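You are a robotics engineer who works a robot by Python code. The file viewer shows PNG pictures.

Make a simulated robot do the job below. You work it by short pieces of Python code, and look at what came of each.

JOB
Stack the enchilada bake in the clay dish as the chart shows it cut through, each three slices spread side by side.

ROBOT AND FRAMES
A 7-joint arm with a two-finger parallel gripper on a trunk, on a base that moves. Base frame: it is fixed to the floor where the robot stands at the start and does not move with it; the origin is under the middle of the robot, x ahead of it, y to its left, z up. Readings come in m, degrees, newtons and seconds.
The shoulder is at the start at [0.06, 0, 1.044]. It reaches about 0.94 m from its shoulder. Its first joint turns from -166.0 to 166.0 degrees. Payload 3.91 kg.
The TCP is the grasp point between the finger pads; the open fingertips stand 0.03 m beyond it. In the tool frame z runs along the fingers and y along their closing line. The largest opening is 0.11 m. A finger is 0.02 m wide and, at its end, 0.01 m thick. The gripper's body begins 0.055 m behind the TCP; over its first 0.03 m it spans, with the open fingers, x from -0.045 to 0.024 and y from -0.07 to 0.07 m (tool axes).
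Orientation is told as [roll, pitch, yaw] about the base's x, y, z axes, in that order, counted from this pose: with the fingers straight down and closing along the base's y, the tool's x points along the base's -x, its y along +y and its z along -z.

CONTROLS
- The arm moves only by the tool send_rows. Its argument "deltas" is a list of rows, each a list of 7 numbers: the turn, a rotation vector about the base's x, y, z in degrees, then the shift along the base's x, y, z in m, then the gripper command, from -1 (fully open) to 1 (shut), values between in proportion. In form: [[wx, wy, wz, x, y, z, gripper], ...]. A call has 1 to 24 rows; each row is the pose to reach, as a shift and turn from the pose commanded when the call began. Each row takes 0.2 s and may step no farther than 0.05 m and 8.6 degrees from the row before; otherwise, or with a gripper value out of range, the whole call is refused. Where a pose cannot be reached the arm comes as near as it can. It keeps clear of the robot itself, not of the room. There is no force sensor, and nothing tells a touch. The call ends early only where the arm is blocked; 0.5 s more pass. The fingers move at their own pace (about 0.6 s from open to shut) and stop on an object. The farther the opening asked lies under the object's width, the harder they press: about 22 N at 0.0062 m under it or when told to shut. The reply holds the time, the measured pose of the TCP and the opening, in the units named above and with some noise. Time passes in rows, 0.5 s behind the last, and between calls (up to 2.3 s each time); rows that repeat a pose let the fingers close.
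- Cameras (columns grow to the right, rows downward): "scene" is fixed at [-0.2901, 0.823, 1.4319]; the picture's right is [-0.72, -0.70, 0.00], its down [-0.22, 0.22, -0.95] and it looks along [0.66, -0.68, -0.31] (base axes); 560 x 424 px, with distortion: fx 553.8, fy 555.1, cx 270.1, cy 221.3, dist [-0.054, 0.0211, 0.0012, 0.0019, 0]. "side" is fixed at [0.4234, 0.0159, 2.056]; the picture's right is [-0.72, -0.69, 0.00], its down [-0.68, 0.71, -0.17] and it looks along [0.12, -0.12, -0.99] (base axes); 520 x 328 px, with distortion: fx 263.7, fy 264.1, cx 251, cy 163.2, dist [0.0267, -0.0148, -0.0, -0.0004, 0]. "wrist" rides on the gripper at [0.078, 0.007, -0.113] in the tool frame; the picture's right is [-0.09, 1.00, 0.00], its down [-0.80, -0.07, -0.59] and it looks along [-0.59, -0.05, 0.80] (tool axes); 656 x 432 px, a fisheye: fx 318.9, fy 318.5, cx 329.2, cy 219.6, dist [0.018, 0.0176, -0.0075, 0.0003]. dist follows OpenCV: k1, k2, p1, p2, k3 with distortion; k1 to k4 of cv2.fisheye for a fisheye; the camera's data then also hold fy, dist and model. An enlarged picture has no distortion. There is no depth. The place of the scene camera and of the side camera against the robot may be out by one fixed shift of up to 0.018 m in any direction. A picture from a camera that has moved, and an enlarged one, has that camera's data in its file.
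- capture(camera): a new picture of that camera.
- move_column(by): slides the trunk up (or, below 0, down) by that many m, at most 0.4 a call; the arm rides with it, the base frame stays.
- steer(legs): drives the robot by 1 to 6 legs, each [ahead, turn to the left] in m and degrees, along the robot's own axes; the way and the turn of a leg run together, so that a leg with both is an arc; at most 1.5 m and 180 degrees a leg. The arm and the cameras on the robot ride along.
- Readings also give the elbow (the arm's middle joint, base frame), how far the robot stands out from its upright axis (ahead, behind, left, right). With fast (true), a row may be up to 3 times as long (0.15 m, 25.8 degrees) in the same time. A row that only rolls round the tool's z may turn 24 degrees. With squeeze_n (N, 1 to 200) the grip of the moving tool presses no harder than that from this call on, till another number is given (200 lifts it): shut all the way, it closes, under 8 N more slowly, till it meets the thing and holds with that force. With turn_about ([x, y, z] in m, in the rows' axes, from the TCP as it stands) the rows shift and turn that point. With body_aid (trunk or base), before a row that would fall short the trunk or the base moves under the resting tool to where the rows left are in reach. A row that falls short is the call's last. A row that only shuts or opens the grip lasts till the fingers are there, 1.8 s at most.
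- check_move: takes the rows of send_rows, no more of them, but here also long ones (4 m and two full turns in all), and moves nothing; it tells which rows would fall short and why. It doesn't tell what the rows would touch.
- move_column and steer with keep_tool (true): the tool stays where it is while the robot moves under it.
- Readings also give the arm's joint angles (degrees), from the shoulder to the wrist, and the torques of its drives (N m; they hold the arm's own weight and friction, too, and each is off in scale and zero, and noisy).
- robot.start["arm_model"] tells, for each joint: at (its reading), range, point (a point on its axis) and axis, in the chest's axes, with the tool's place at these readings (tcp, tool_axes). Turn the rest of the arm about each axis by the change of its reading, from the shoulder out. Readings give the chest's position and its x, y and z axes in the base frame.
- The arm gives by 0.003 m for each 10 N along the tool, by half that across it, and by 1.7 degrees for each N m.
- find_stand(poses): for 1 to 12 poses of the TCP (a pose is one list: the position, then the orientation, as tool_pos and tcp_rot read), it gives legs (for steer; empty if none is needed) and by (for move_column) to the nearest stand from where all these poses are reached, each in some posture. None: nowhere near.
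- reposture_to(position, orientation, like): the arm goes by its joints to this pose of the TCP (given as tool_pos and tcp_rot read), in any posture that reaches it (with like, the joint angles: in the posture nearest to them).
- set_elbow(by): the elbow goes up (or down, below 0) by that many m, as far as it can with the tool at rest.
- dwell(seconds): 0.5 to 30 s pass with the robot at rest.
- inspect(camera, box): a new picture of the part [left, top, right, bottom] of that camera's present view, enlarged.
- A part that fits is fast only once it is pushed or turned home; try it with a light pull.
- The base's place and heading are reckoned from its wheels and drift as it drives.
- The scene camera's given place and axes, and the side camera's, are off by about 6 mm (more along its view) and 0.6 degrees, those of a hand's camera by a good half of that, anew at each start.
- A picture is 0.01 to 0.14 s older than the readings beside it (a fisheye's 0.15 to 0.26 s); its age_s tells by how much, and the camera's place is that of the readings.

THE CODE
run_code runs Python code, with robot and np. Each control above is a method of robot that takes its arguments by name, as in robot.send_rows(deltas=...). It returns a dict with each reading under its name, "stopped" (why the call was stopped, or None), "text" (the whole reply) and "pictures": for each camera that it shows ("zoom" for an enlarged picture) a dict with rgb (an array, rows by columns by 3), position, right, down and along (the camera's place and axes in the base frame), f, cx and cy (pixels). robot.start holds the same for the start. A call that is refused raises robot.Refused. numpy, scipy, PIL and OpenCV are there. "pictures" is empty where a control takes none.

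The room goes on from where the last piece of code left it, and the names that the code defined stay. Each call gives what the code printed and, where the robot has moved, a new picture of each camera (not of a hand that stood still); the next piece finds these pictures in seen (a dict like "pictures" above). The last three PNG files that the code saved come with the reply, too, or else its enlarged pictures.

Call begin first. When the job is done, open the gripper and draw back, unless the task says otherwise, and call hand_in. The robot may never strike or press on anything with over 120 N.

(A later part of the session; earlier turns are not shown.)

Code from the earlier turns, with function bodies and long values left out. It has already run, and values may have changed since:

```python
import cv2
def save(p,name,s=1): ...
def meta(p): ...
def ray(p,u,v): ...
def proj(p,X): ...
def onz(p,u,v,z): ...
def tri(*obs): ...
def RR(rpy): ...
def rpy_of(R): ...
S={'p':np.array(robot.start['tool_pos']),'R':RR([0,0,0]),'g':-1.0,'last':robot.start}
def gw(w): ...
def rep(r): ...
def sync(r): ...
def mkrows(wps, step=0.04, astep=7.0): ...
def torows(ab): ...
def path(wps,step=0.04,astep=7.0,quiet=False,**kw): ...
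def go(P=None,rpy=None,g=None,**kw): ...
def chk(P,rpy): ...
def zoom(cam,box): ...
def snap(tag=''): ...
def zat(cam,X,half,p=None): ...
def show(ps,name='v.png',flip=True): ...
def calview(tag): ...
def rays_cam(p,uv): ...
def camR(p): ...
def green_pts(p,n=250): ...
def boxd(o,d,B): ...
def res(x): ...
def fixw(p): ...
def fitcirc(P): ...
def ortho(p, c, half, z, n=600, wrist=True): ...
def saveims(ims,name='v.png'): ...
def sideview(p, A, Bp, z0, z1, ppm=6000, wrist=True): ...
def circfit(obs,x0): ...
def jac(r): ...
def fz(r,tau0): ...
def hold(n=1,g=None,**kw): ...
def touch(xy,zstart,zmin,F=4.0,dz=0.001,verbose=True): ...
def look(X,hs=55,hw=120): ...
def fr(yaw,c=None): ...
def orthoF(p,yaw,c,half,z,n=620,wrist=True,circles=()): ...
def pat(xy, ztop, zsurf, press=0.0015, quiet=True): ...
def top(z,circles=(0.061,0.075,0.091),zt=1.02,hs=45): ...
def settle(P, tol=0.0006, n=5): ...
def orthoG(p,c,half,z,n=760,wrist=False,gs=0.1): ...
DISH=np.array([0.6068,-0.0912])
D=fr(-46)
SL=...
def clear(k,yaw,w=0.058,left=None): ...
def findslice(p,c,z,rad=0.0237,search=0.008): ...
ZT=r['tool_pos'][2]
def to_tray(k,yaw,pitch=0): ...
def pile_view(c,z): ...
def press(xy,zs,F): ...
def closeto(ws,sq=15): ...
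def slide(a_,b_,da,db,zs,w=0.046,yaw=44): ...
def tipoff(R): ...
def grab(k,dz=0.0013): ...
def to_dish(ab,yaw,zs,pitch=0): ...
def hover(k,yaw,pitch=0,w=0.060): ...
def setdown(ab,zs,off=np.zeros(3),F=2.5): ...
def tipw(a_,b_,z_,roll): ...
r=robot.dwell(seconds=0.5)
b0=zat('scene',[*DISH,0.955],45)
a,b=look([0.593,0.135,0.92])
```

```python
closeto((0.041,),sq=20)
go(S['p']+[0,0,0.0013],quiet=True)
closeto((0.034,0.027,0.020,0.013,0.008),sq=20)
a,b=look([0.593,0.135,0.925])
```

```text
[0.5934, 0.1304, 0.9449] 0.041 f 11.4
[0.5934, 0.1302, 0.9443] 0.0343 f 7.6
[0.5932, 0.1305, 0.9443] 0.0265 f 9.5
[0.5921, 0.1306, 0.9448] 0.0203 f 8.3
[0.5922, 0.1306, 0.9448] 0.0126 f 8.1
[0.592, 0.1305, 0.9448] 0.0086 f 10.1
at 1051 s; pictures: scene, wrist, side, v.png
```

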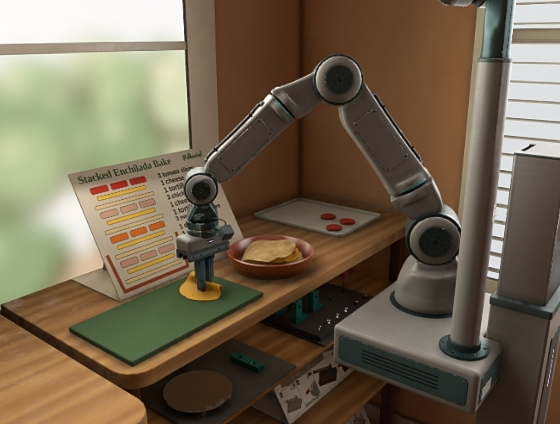

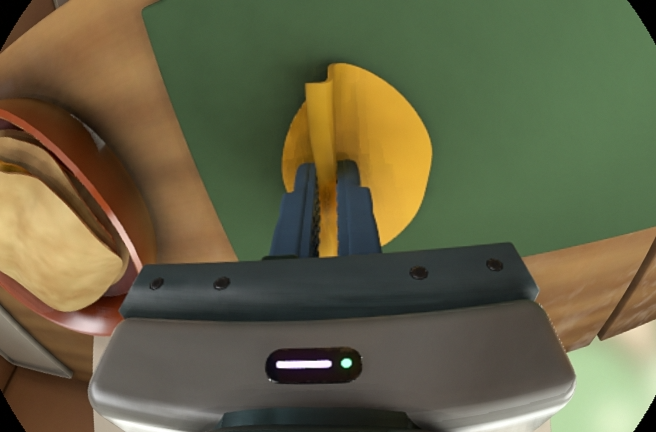

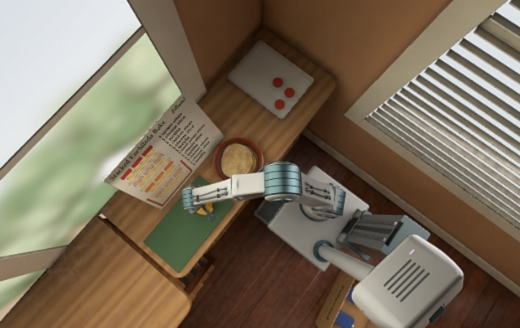

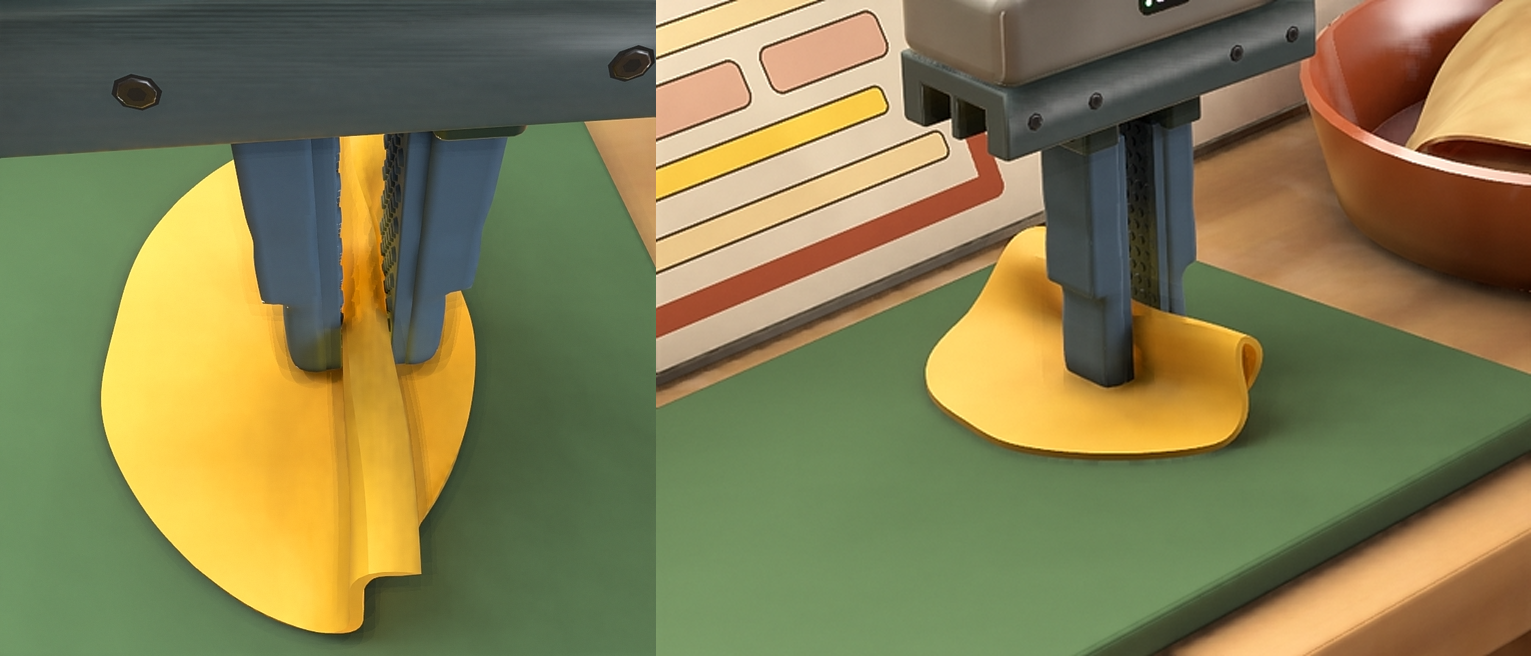

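```python
go(S['p']+[0,0,0.0025],quiet=True)
r=hold(3,gw(0.003),squeeze_n=5); print(r['grip_width'],r['tool_pos'])
r=go([0.593,0.131,0.975],step=0.005,quiet=True); print(r['grip_width'])
r=go([0.593,0.131,1.065],step=0.015,quiet=True); print(r['grip_width'])
b1=zat('scene',[0.593,0.131,1.0],55)
r=go(D(0.001,0.04,1.065),[0,0,-46],step=0.025,astep=6); 
r=go(D(0.001,0.04,1.045),step=0.01); robot.dwell(seconds=0.5)
a=zat('wrist',D(0,0.02,0.97),130); b=zat('scene',D(0,0.01,0.98),55)
saveims([cv2.resize(b1['rgb'],None,fx=656/420,fy=656/420,interpolation=cv2.INTER_CUBIC),a['rgb'][::-1,::-1],cv2.resize(b['rgb'],None,fx=656/420,fy=656/420,interpolation=cv2.INTER_CUBIC)])
```

```text
0.008 [0.5918, 0.1303, 0.9449]
0.0078
0.0078
t 1058.2 pos [0.6356, -0.0642, 1.0615] rot [0.1, 0.1, -46.1] w 0.0076 q [-11.8, 10.3, 2.3, 109.9, -0.3, 59.8, 66.4]  
t 1059.2 pos [0.6343, -0.0646, 1.0449] rot [0.1, 0.0, -45.9] w 0.0076 q [-11.8, 11.2, 2.3, 112.0, -0.5, 56.8, 66.3]
at 1060 s; pictures: scene, wrist, side
```

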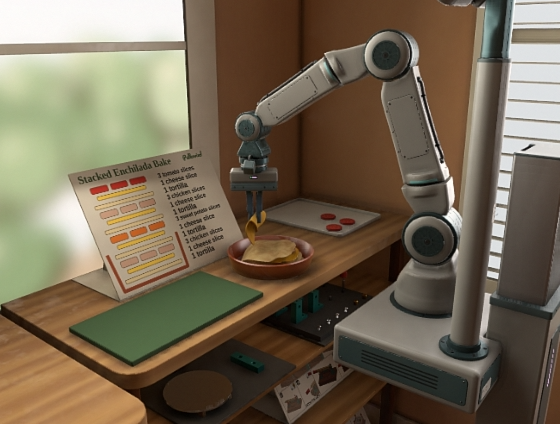

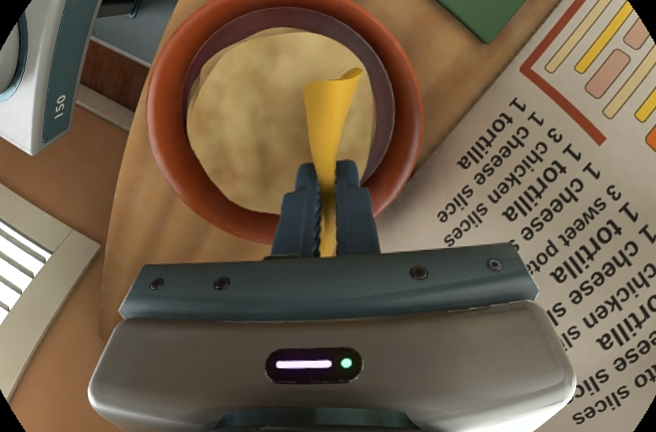

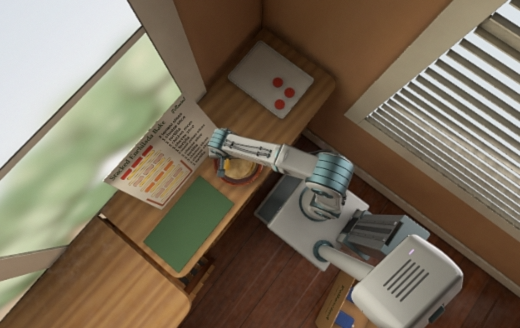

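```python
a,b=look(D(0,0.015,0.975),hs=55,hw=130)
```

```text
at 1060 s; pictures: v.png
```

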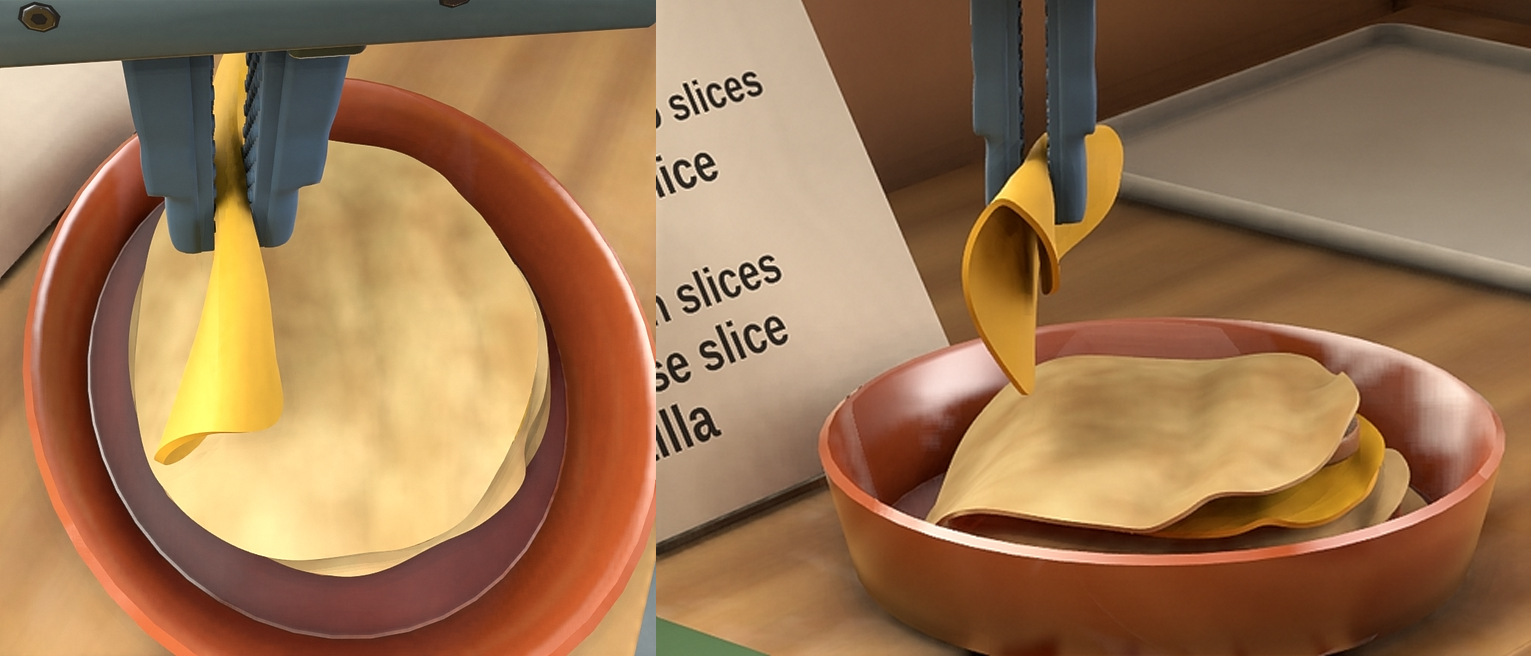

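```python
path([(D(0.001,b_,z_),None,None,0.006) for b_,z_ in [(0.042,1.031),(0.022,1.023),(0.0,1.014),(-0.014,1.006),(-0.022,1.001)]])
a,b=look(D(0,0.0,0.96),hs=50,hw=130)
```

```text
t 1063.6 pos [0.5914, -0.1083, 1.001] rot [0.1, 0.0, -45.9] w 0.0076 q [-9.2, 7.6, 0.8, 124.9, -0.1, 47.4, 62.0]
at 1064 s; pictures: scene, wrist, side, v.png
```

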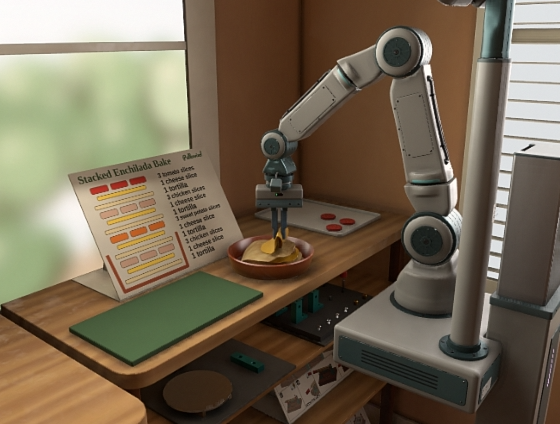

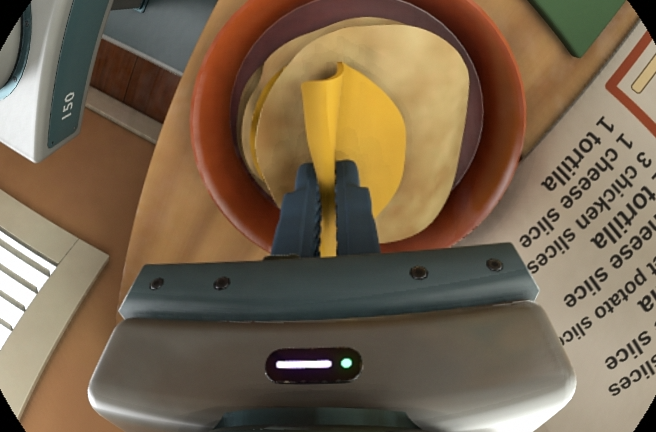

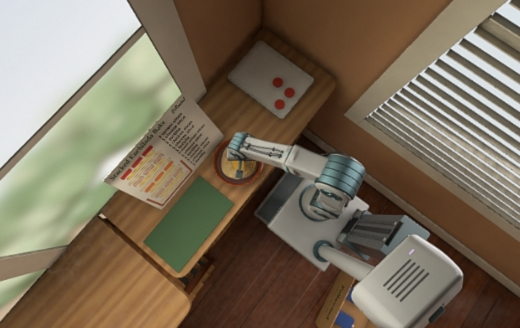

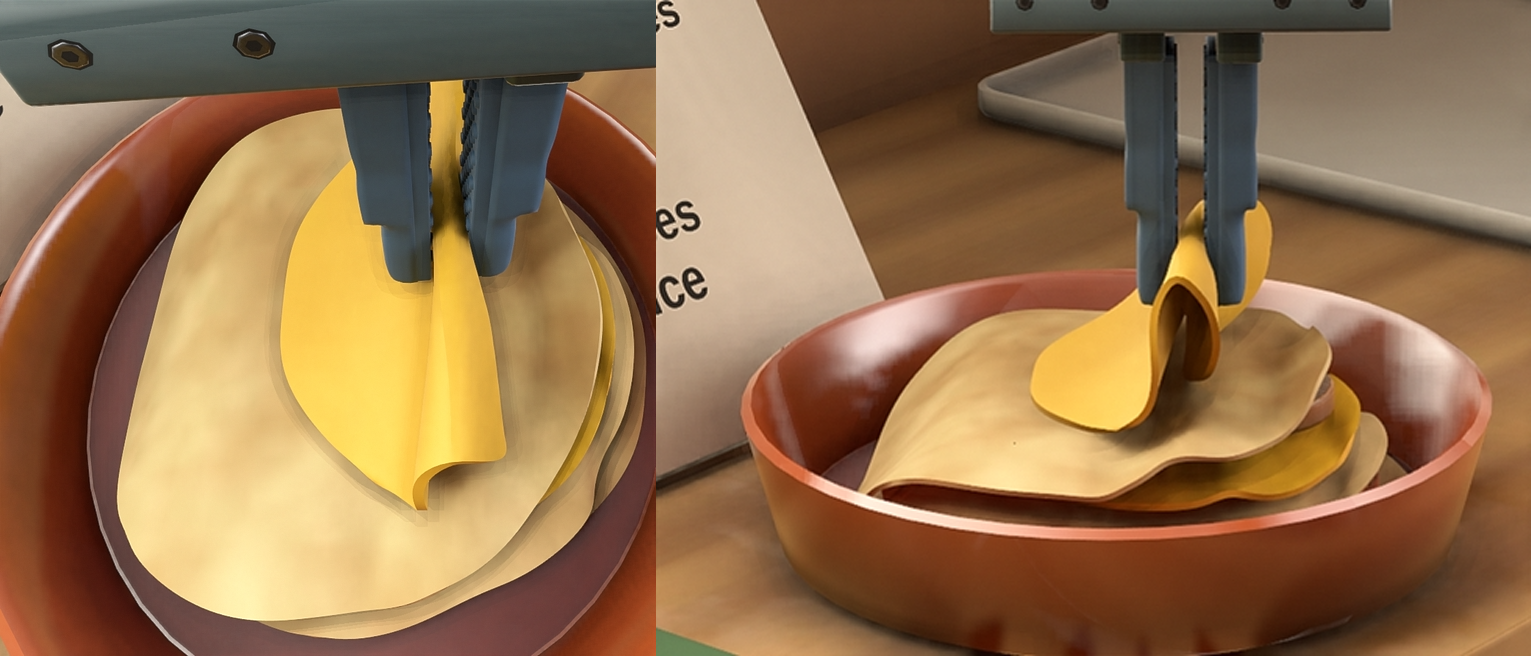

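```python
path([(D(0.001,b_,z_),None,None,0.003) for b_,z_ in [(-0.028,0.999),(-0.027,0.996),(-0.020,0.9935),(-0.012,0.990)]])
a,b=look(D(0,0.0,0.96),hs=50,hw=130)
```

```text
t 1066.2 pos [0.5986, -0.1008, 0.9895] rot [0.0, 0.0, -45.9] w 0.0076 q [-9.7, 9.9, 1.1, 124.2, -0.2, 45.9, 62.8]
at 1066 s; pictures: scene, wrist, side, v.png
```

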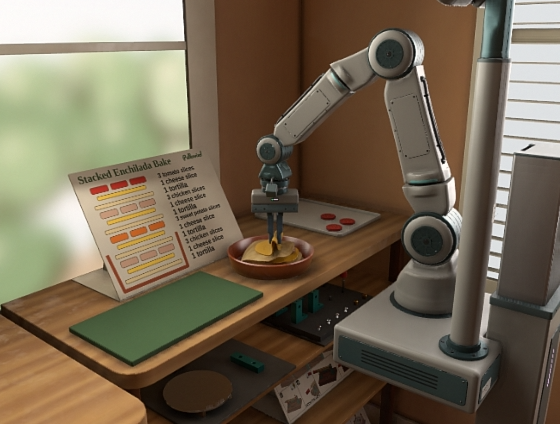

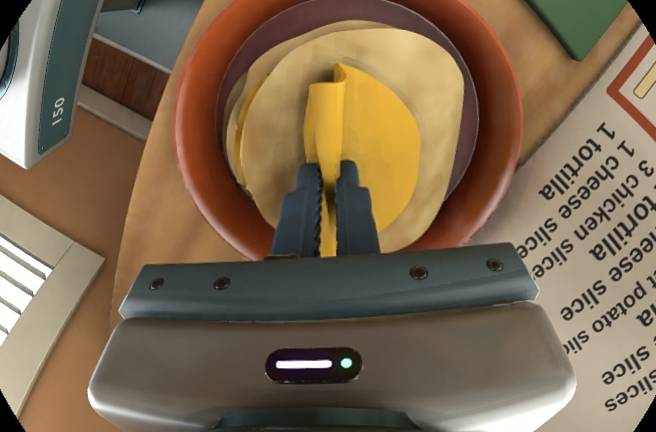

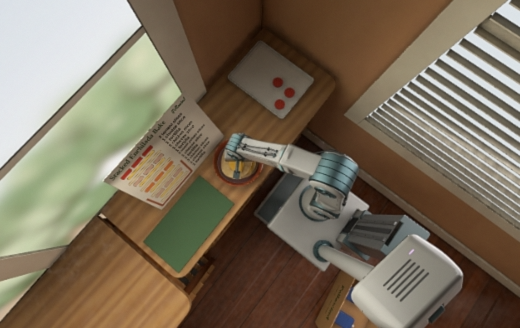

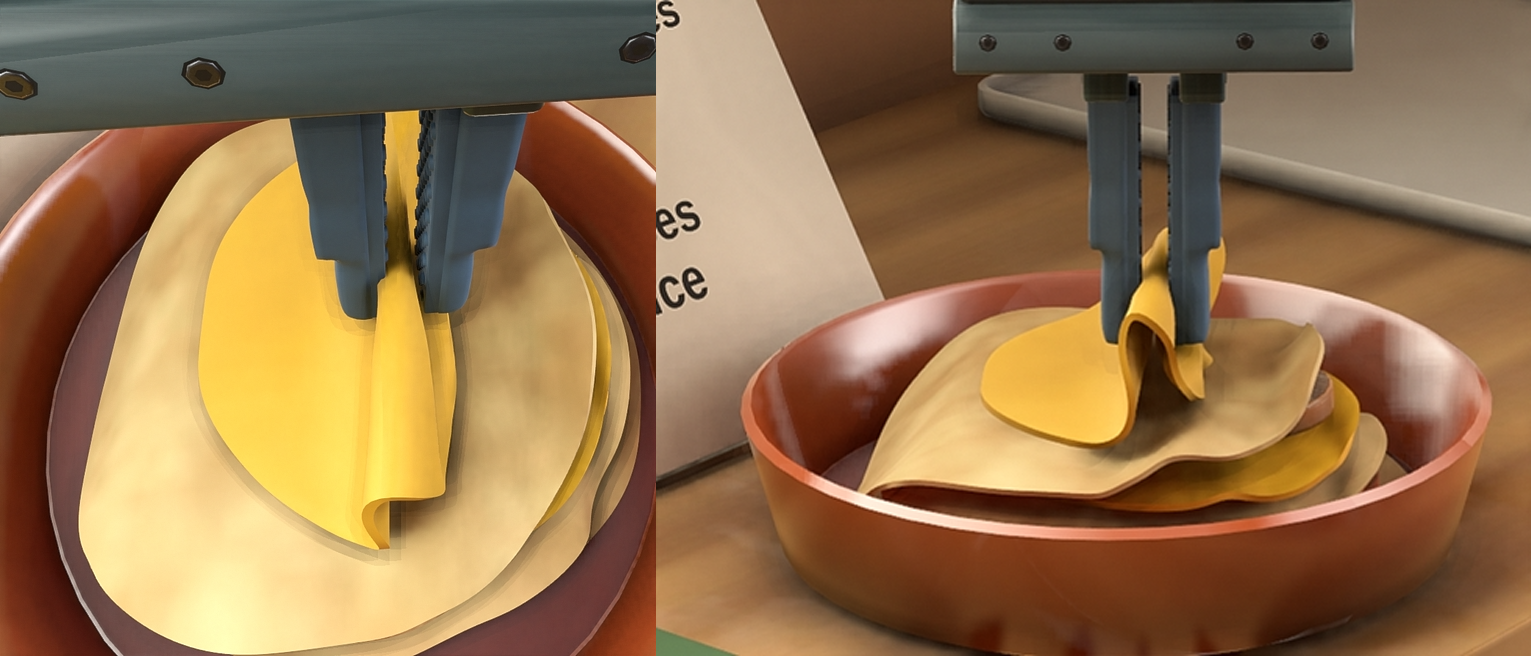

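```python
a,b=look(D(0,-0.02,0.952),hs=24,hw=55)
```

```text
at 1066 s; pictures: v.png
```

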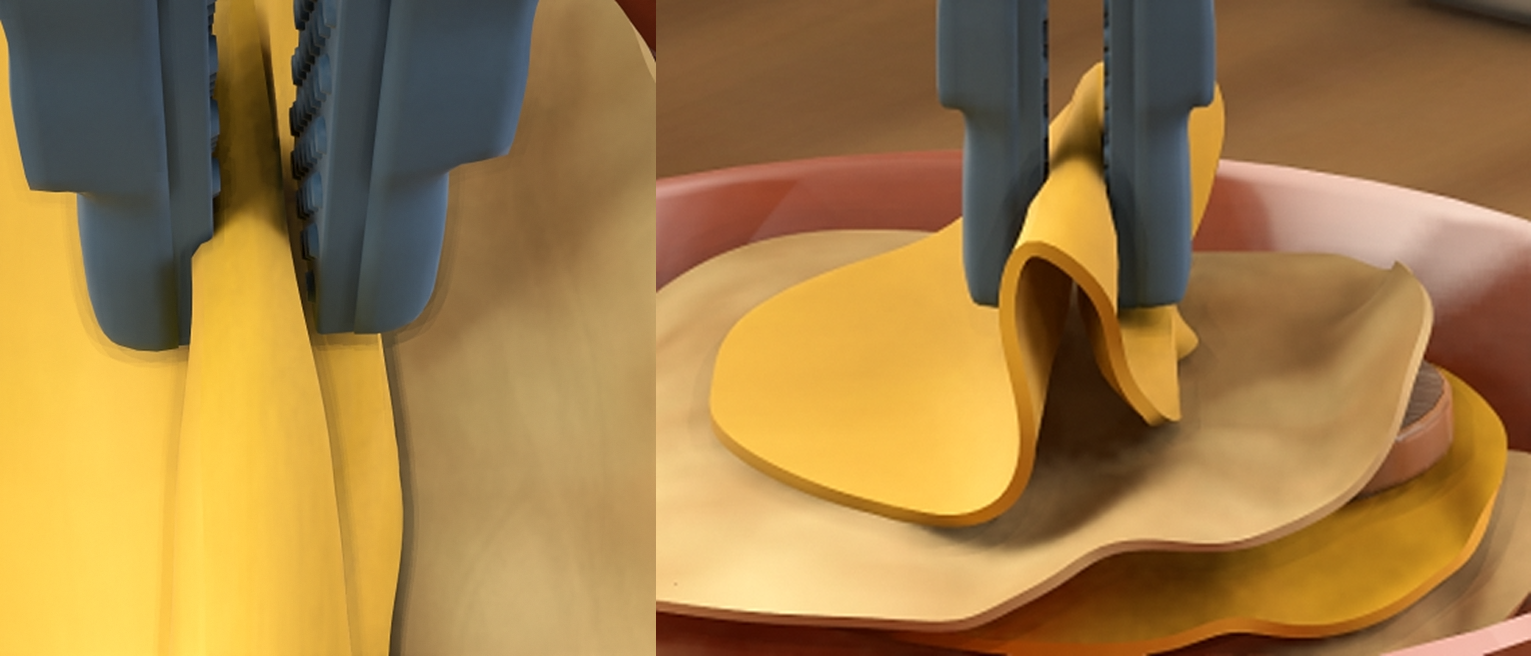

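```python
path([(D(0.001,b_,z_),None,None,0.003) for b_,z_ in [(-0.006,0.986),(-0.001,0.982)]])
r,f=touch(D(0.001,0.0,0)[:2],0.981,0.971,F=2.5)
a,b=look(D(0,0.0,0.952),hs=42,hw=120)
```

```text
t 1067.6 pos [0.6055, -0.0943, 0.9831] rot [0.1, 0.0, -45.9] w 0.0076 q [-10.2, 11.8, 1.2, 123.1, -0.3, 45.1, 63.5]  
cmd 0.9800 [0.6065, -0.0937, 0.9801] f 0.9
cmd 0.9790 [0.6065, -0.0938, 0.9788] f 1.5
cmd 0.9780 [0.6071, -0.0925, 0.978] f 2.6
at 1071 s; pictures: scene, wrist, side, v.png
```

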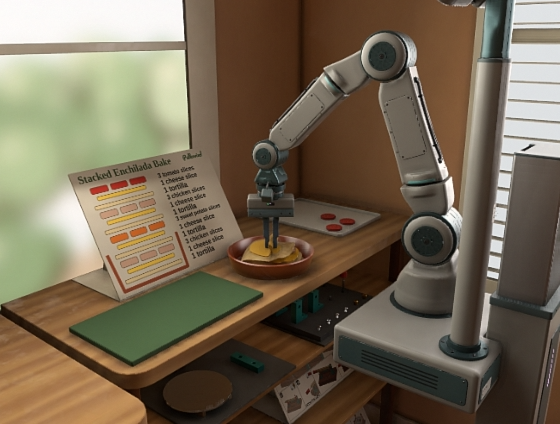

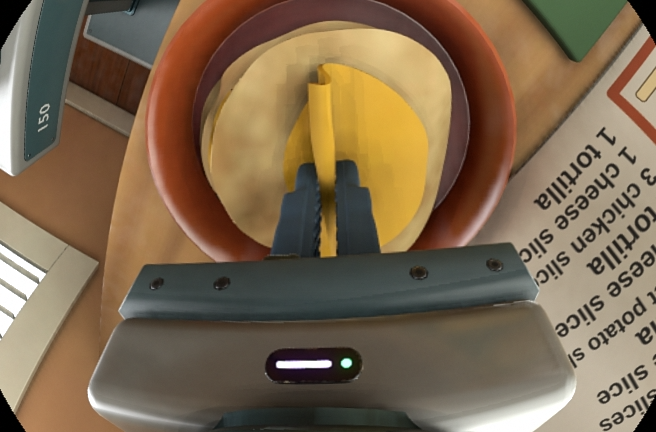

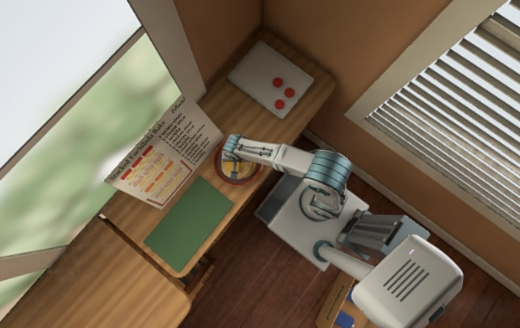

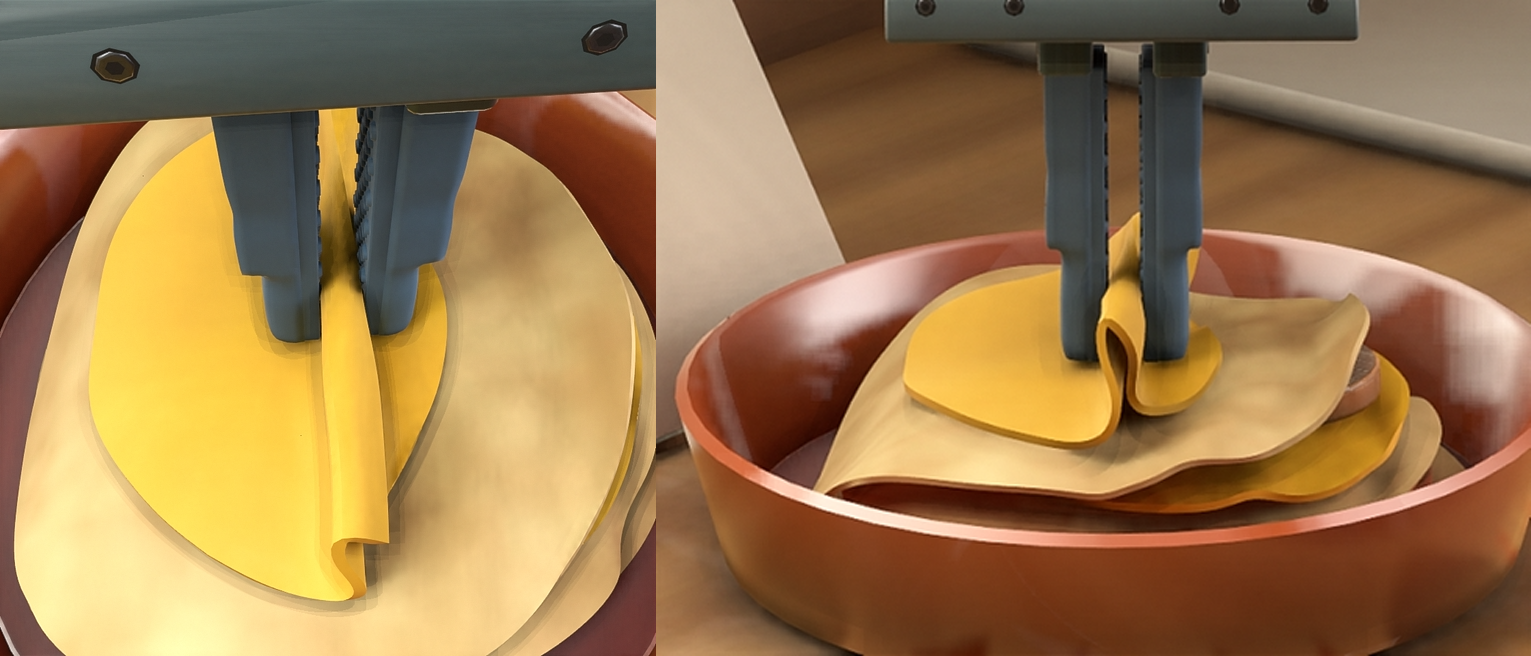

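```python
zc=S['p'][2]+0.0003
path([(D(0.001,-0.0026*i,zc+0.0001*i),RR([-0.5,0,-46]),gw(0.008+0.0061*i)) for i in range(1,8) for _ in (0,1)],squeeze_n=15)
print(fz(S['last'],S['tau0']))
a,b=look(D(0,0.0,0.952),hs=42,hw=120)
```

```text
t 1073.9 pos [0.5933, -0.1061, 0.9806] rot [-0.4, -0.1, -45.8] w 0.0512 q [-9.6, 10.4, 0.8, 125.6, -0.5, 44.3, 62.6]  
1.009904229265352
at 1074 s; pictures: scene, wrist, side, v.png
```

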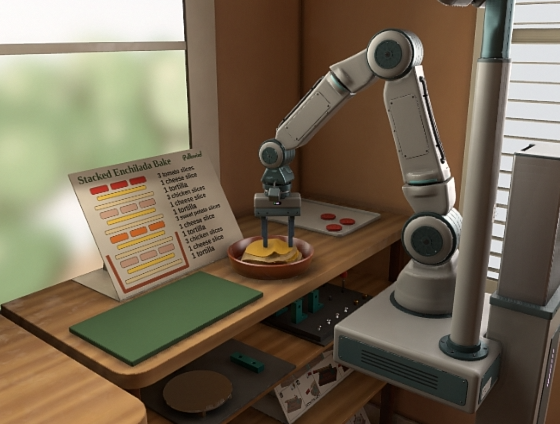

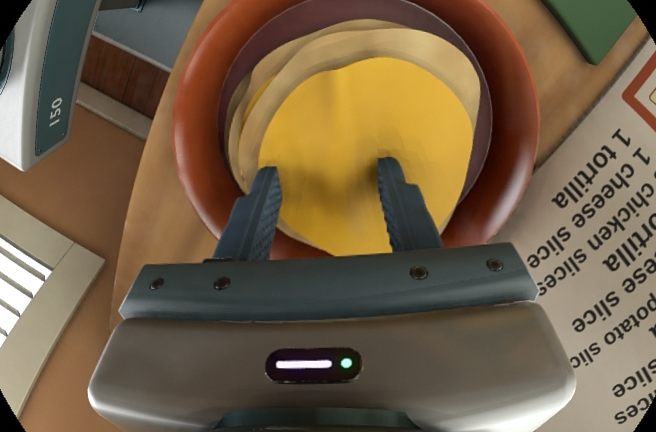

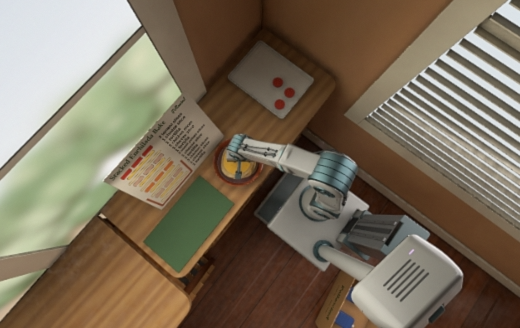

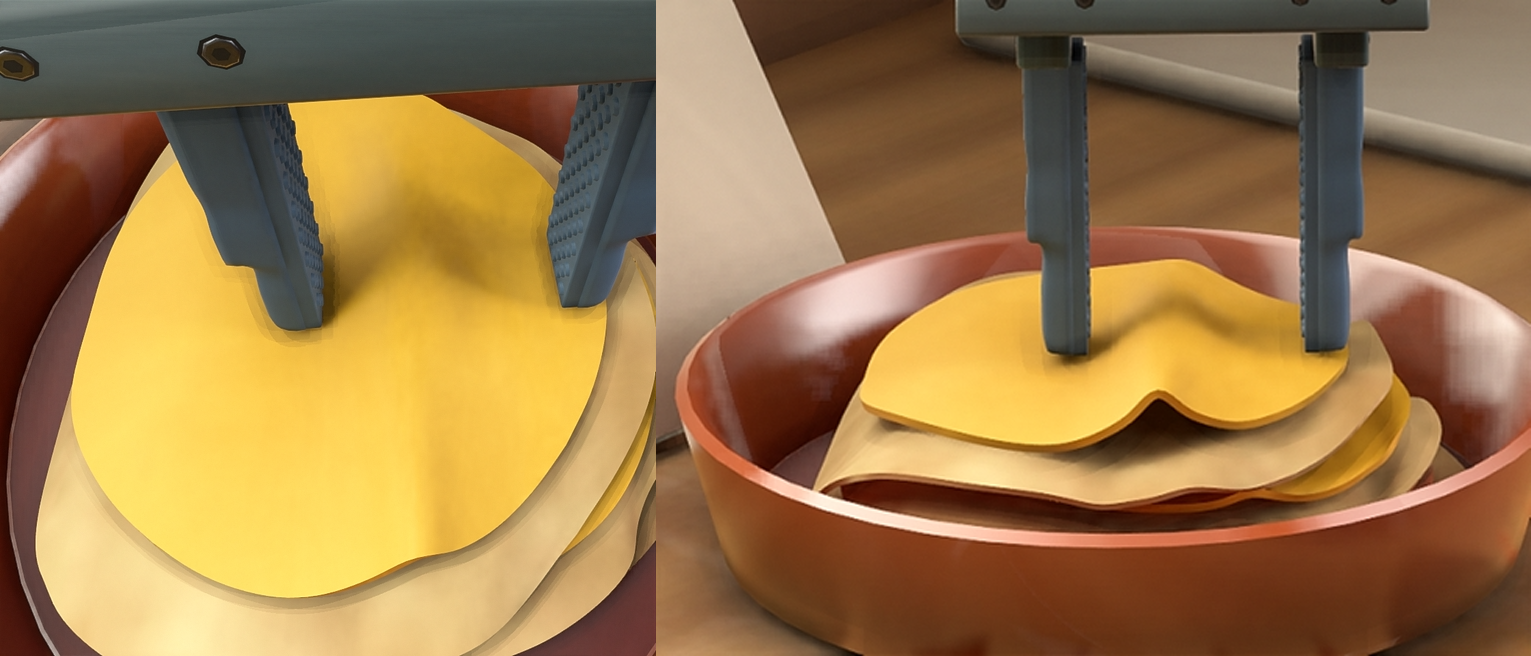

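```python
go(D(0.001,-0.018,1.012),[0,0,-46],step=0.008,quiet=True)
a,b=top(0.945,circles=(0.061,0.075),zt=1.045)
```

```text
at 1077 s; pictures: scene, wrist, side, v.png
```

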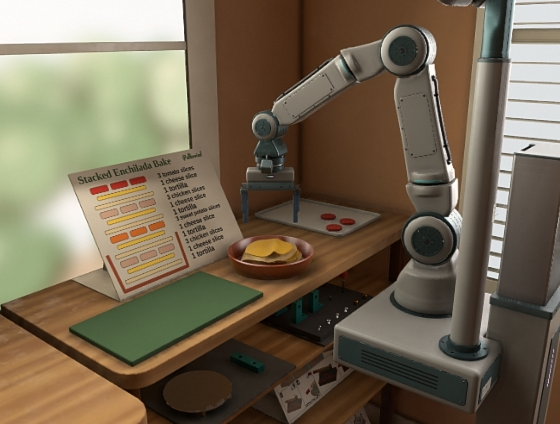

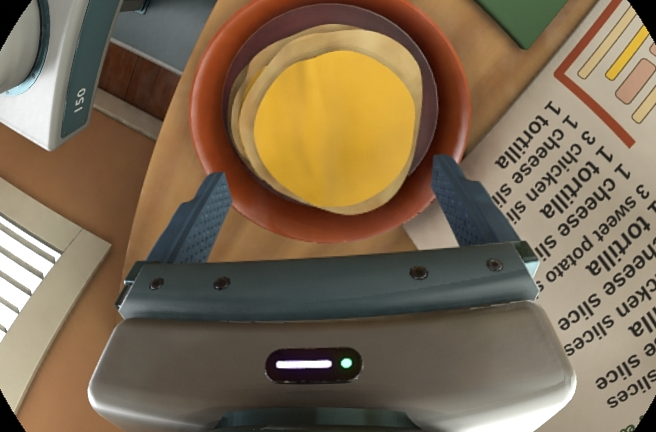

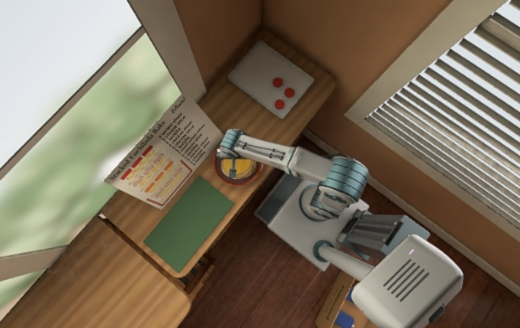

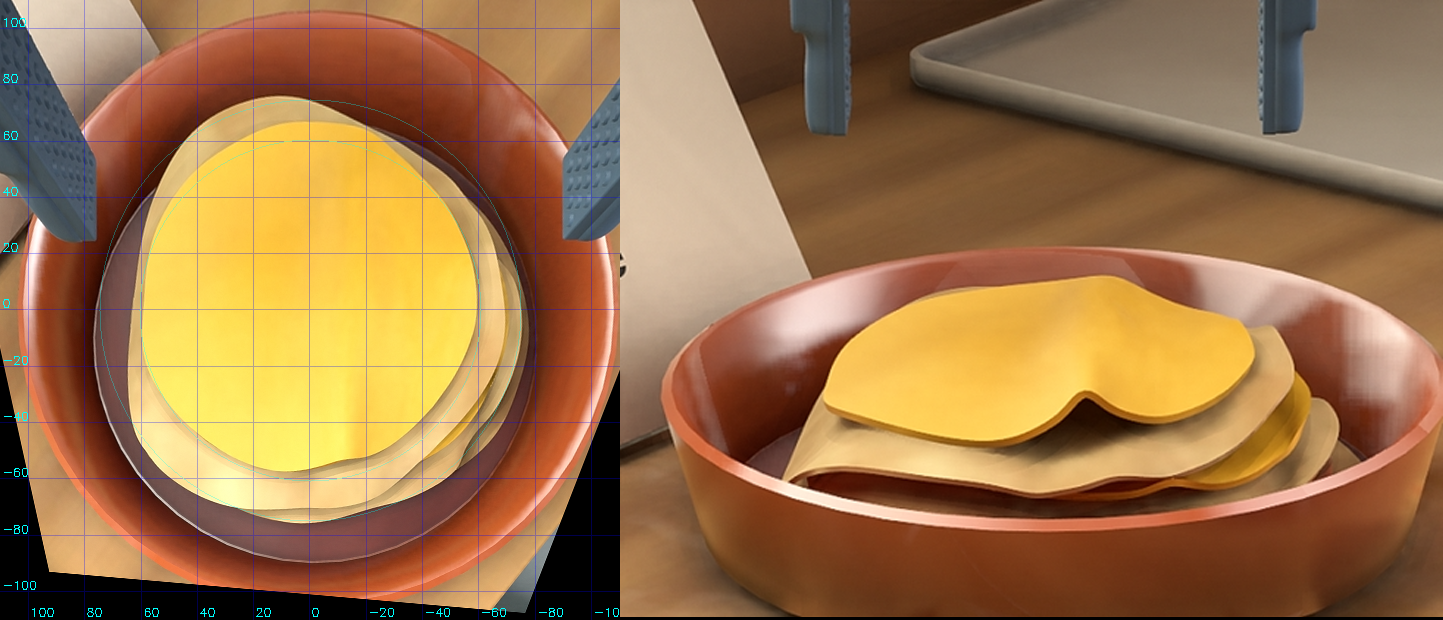

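```python
go(D(0.003,-0.014,1.025),[0,0,44],g=gw(0.016),quiet=True,astep=8,squeeze_n=15)
go(D(0.003,-0.014,1.008),quiet=True)
r=robot.dwell(seconds=0.5); S['tau0']=np.array(r['joint torques'])
print(pat(D(0.003,-0.014,0)[:2],1.008,0.9765,press=0.001))
print(pat(D(-0.024,-0.014,0)[:2],1.008,0.9765,press=0.001))
print(pat(D(0.030,-0.012,0)[:2],1.008,0.9765,press=0.001))
go(D(0.01,-0.01,1.035),quiet=True)
a,b=top(0.946,circles=(0.061,0.075),zt=1.045)
```

```text
(0.9763, 4.0)
(0.9765, 4.8)
(0.9754, 2.2)
at 1095 s; pictures: scene, wrist, side, v.png
```

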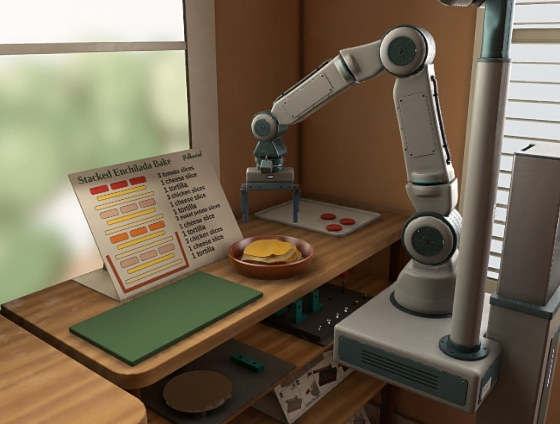

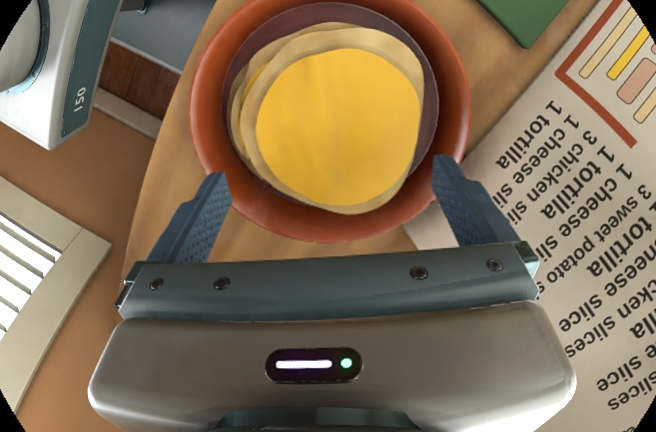

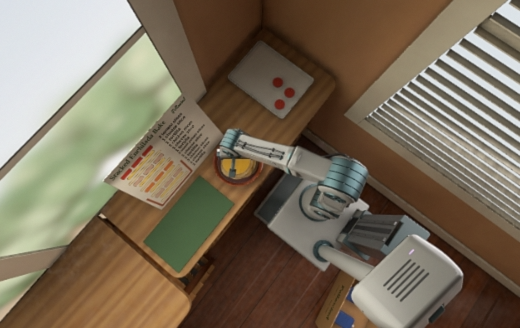

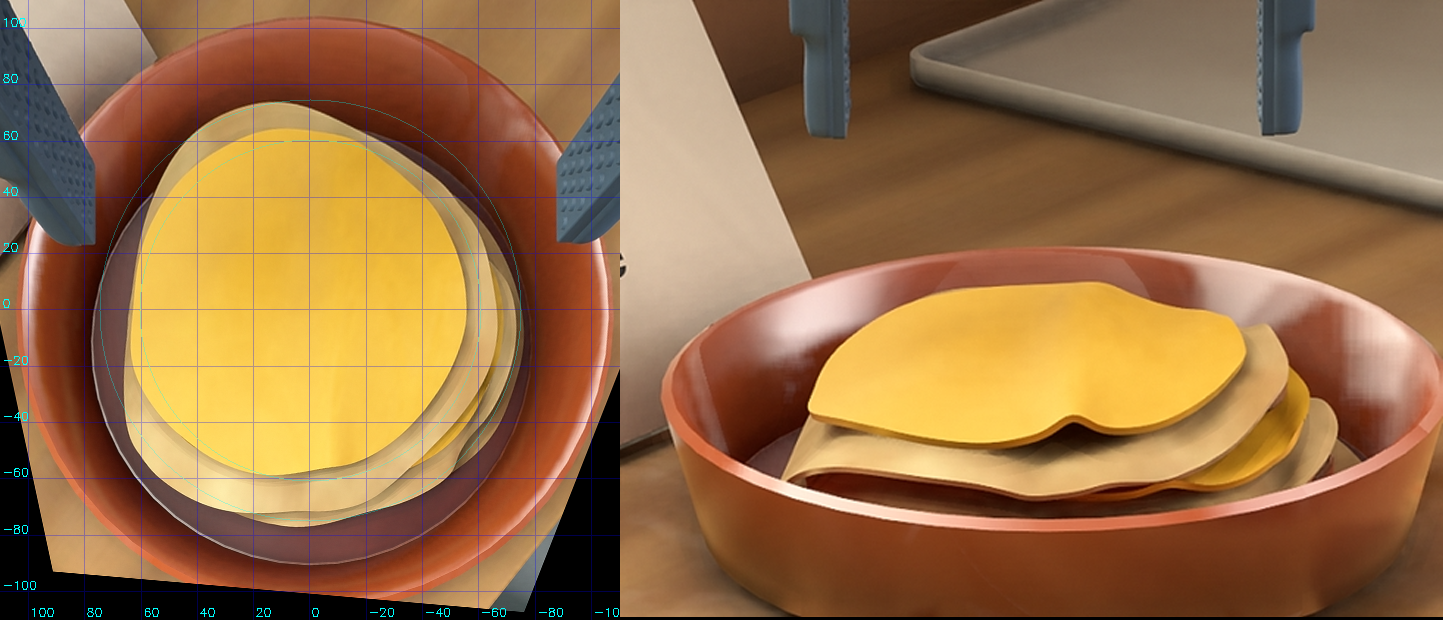

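```python
z,vis=to_tray('t2',-45)
b=zat('scene',[*SL['t2'],0.92],45)
saveims([vis,cv2.resize(b['rgb'],None,fx=1.2,fy=1.2,interpolation=cv2.INTER_CUBIC)])
```

```text
t2 found [ 0.6588 -0.4188] shift [-1.2 -0.8] score 0.060
at 1100 s; pictures: scene, wrist, side, v.png
```

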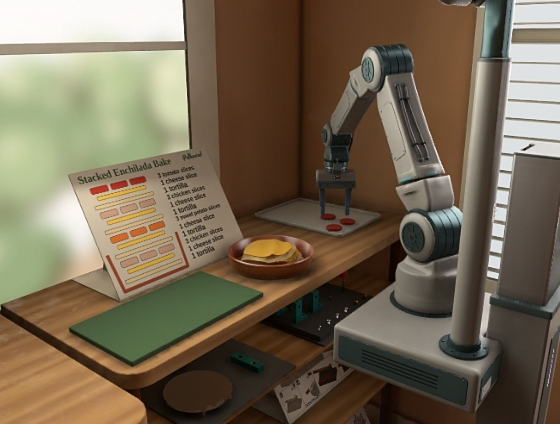

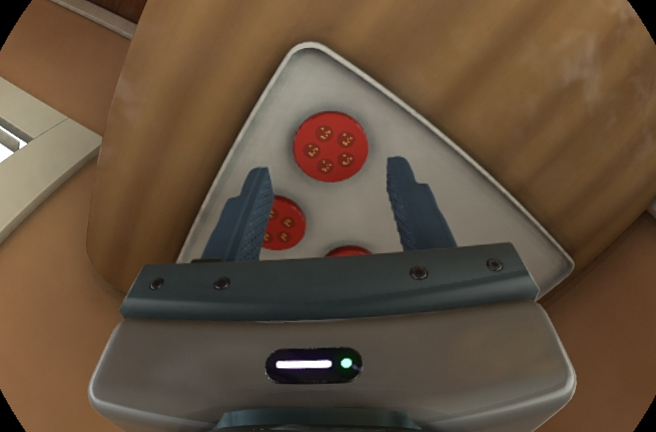

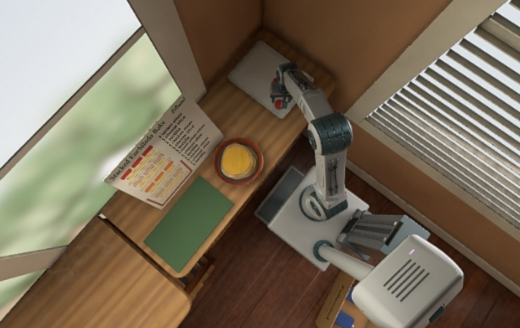

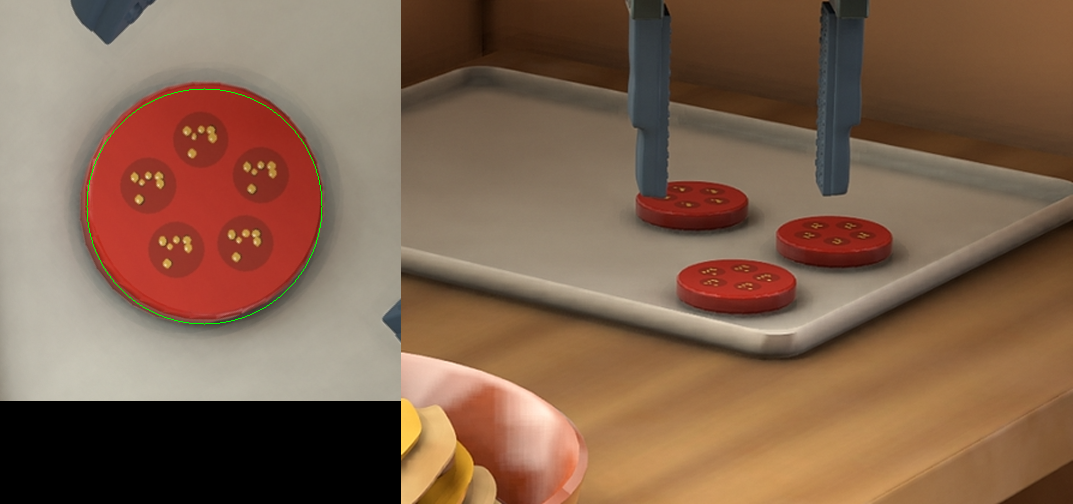

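```python
SL['t2']=(SL['t2'][0]+0.0004,SL['t2'][1]+0.0004)
go(None,[0,0,-39],quiet=True)
e=grab('t2')
off=to_dish((-0.024,0.019),-70,0.977)
robot.dwell(seconds=0.5)
a,b=look(D(-0.01,0.01,0.955),hs=48,hw=120)
```

```text
t2 grip err [-0.  -0.7  0.2] w 0.0431
Traceback (most recent call last):
  File "code127", line 3, in <module>
    e=grab('t2')
  File "code98", line 18, in grab
    assert r['grip_width']>0.044
           ^^^^^^^^^^^^^^^^^^^^^
AssertionError
at 1110 s; pictures: scene, wrist, side
```

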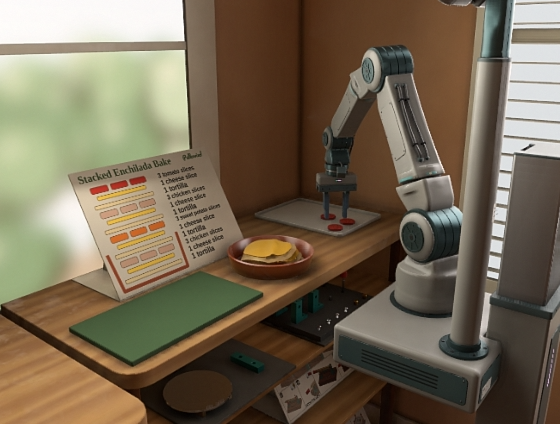

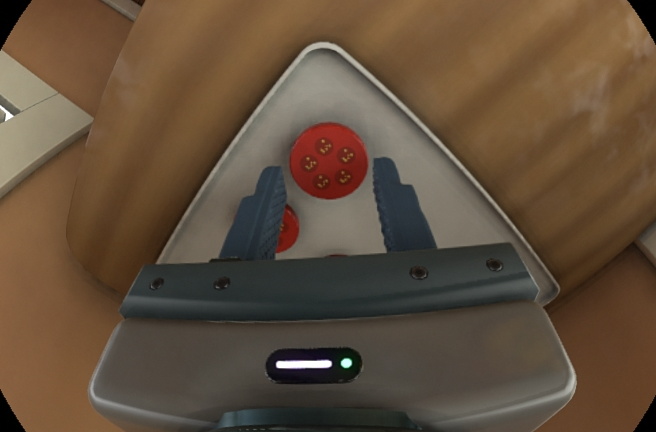

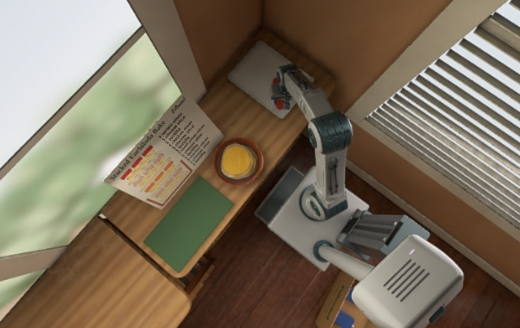

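```python
old=SL['t2']
z,vis=hover('t2',-39)
b=zat('scene',[*SL['t2'],0.91],24)
saveims([vis,cv2.resize(b['rgb'],None,fx=1.4,fy=1.4,interpolation=cv2.INTER_CUBIC)])
```

```text
t2 found [ 0.6572 -0.42  ] shift [-2.  -1.6] score 0.060
at 1112 s; pictures: scene, wrist, side, v.png
```

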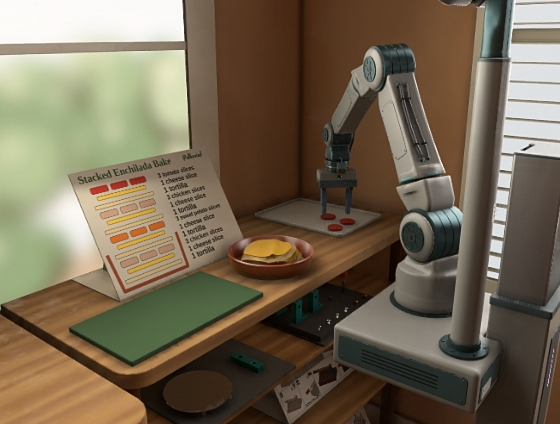

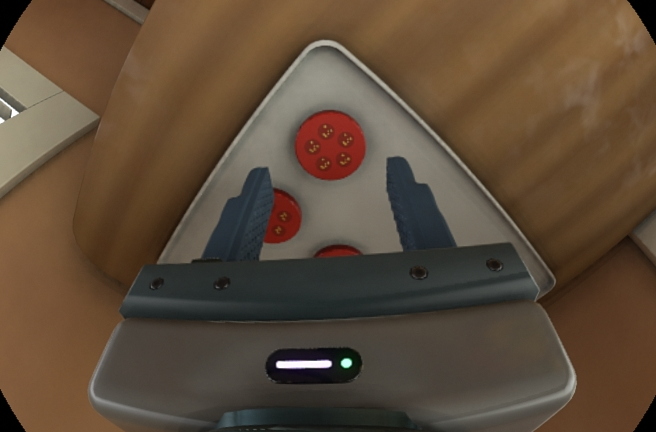

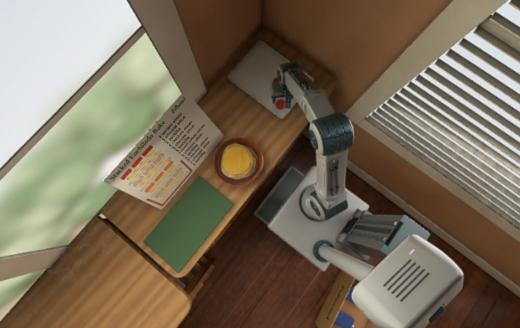

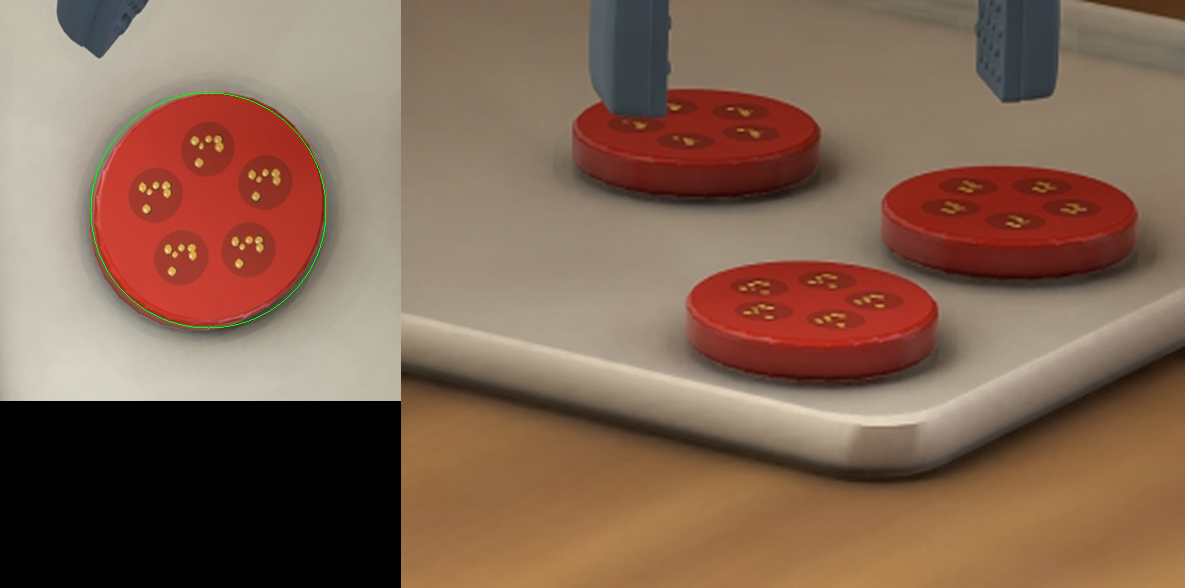

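```python
def grab2(k,dz=0.0013,wc=0.038,sq=5):
    c=np.array(SL[k]); off=tipoff(S['R'])
    P=np.r_[c,ZT+dz]+off
    r=go(P+[0,0,0.016],step=0.012,quiet=True); r=settle(P+[0,0,0.016],tol=0.0012,n=4)
    r=robot.dwell(seconds=0.5); S['tau0']=np.array(r['joint torques'])
    for h in (0.008,0.002):
        r=go(P+[0,0,h],step=0.004,quiet=True); f=fz(r,S['tau0'])
        if f>4: rep(r); go(P+[0,0,0.03]); raise RuntimeError('met something %.1f'%f)
    r=go(P,quiet=True); r=settle(P,tol=0.0009); e=np.array(r['tool_pos'])-P
    print('f',fz(r,S['tau0']))
    r=hold(1,gw(0.050)); print(r['grip_width'])
    r=hold(5,gw(wc),squeeze_n=sq); print('w',r['grip_width']); r=robot.dwell(seconds=0.5); print('w',r['grip_width'],'err',e*1000)
    return P
P=grab2('t2')
a,b=look([*SL['t2'],0.91],hs=24,hw=75)
```

```text
f -0.060296233094682225
0.0498
w 0.0432
w 0.0419 err [ 0.7 -0.7  0.9]
at 1120 s; pictures: scene, wrist, side, v.png
```

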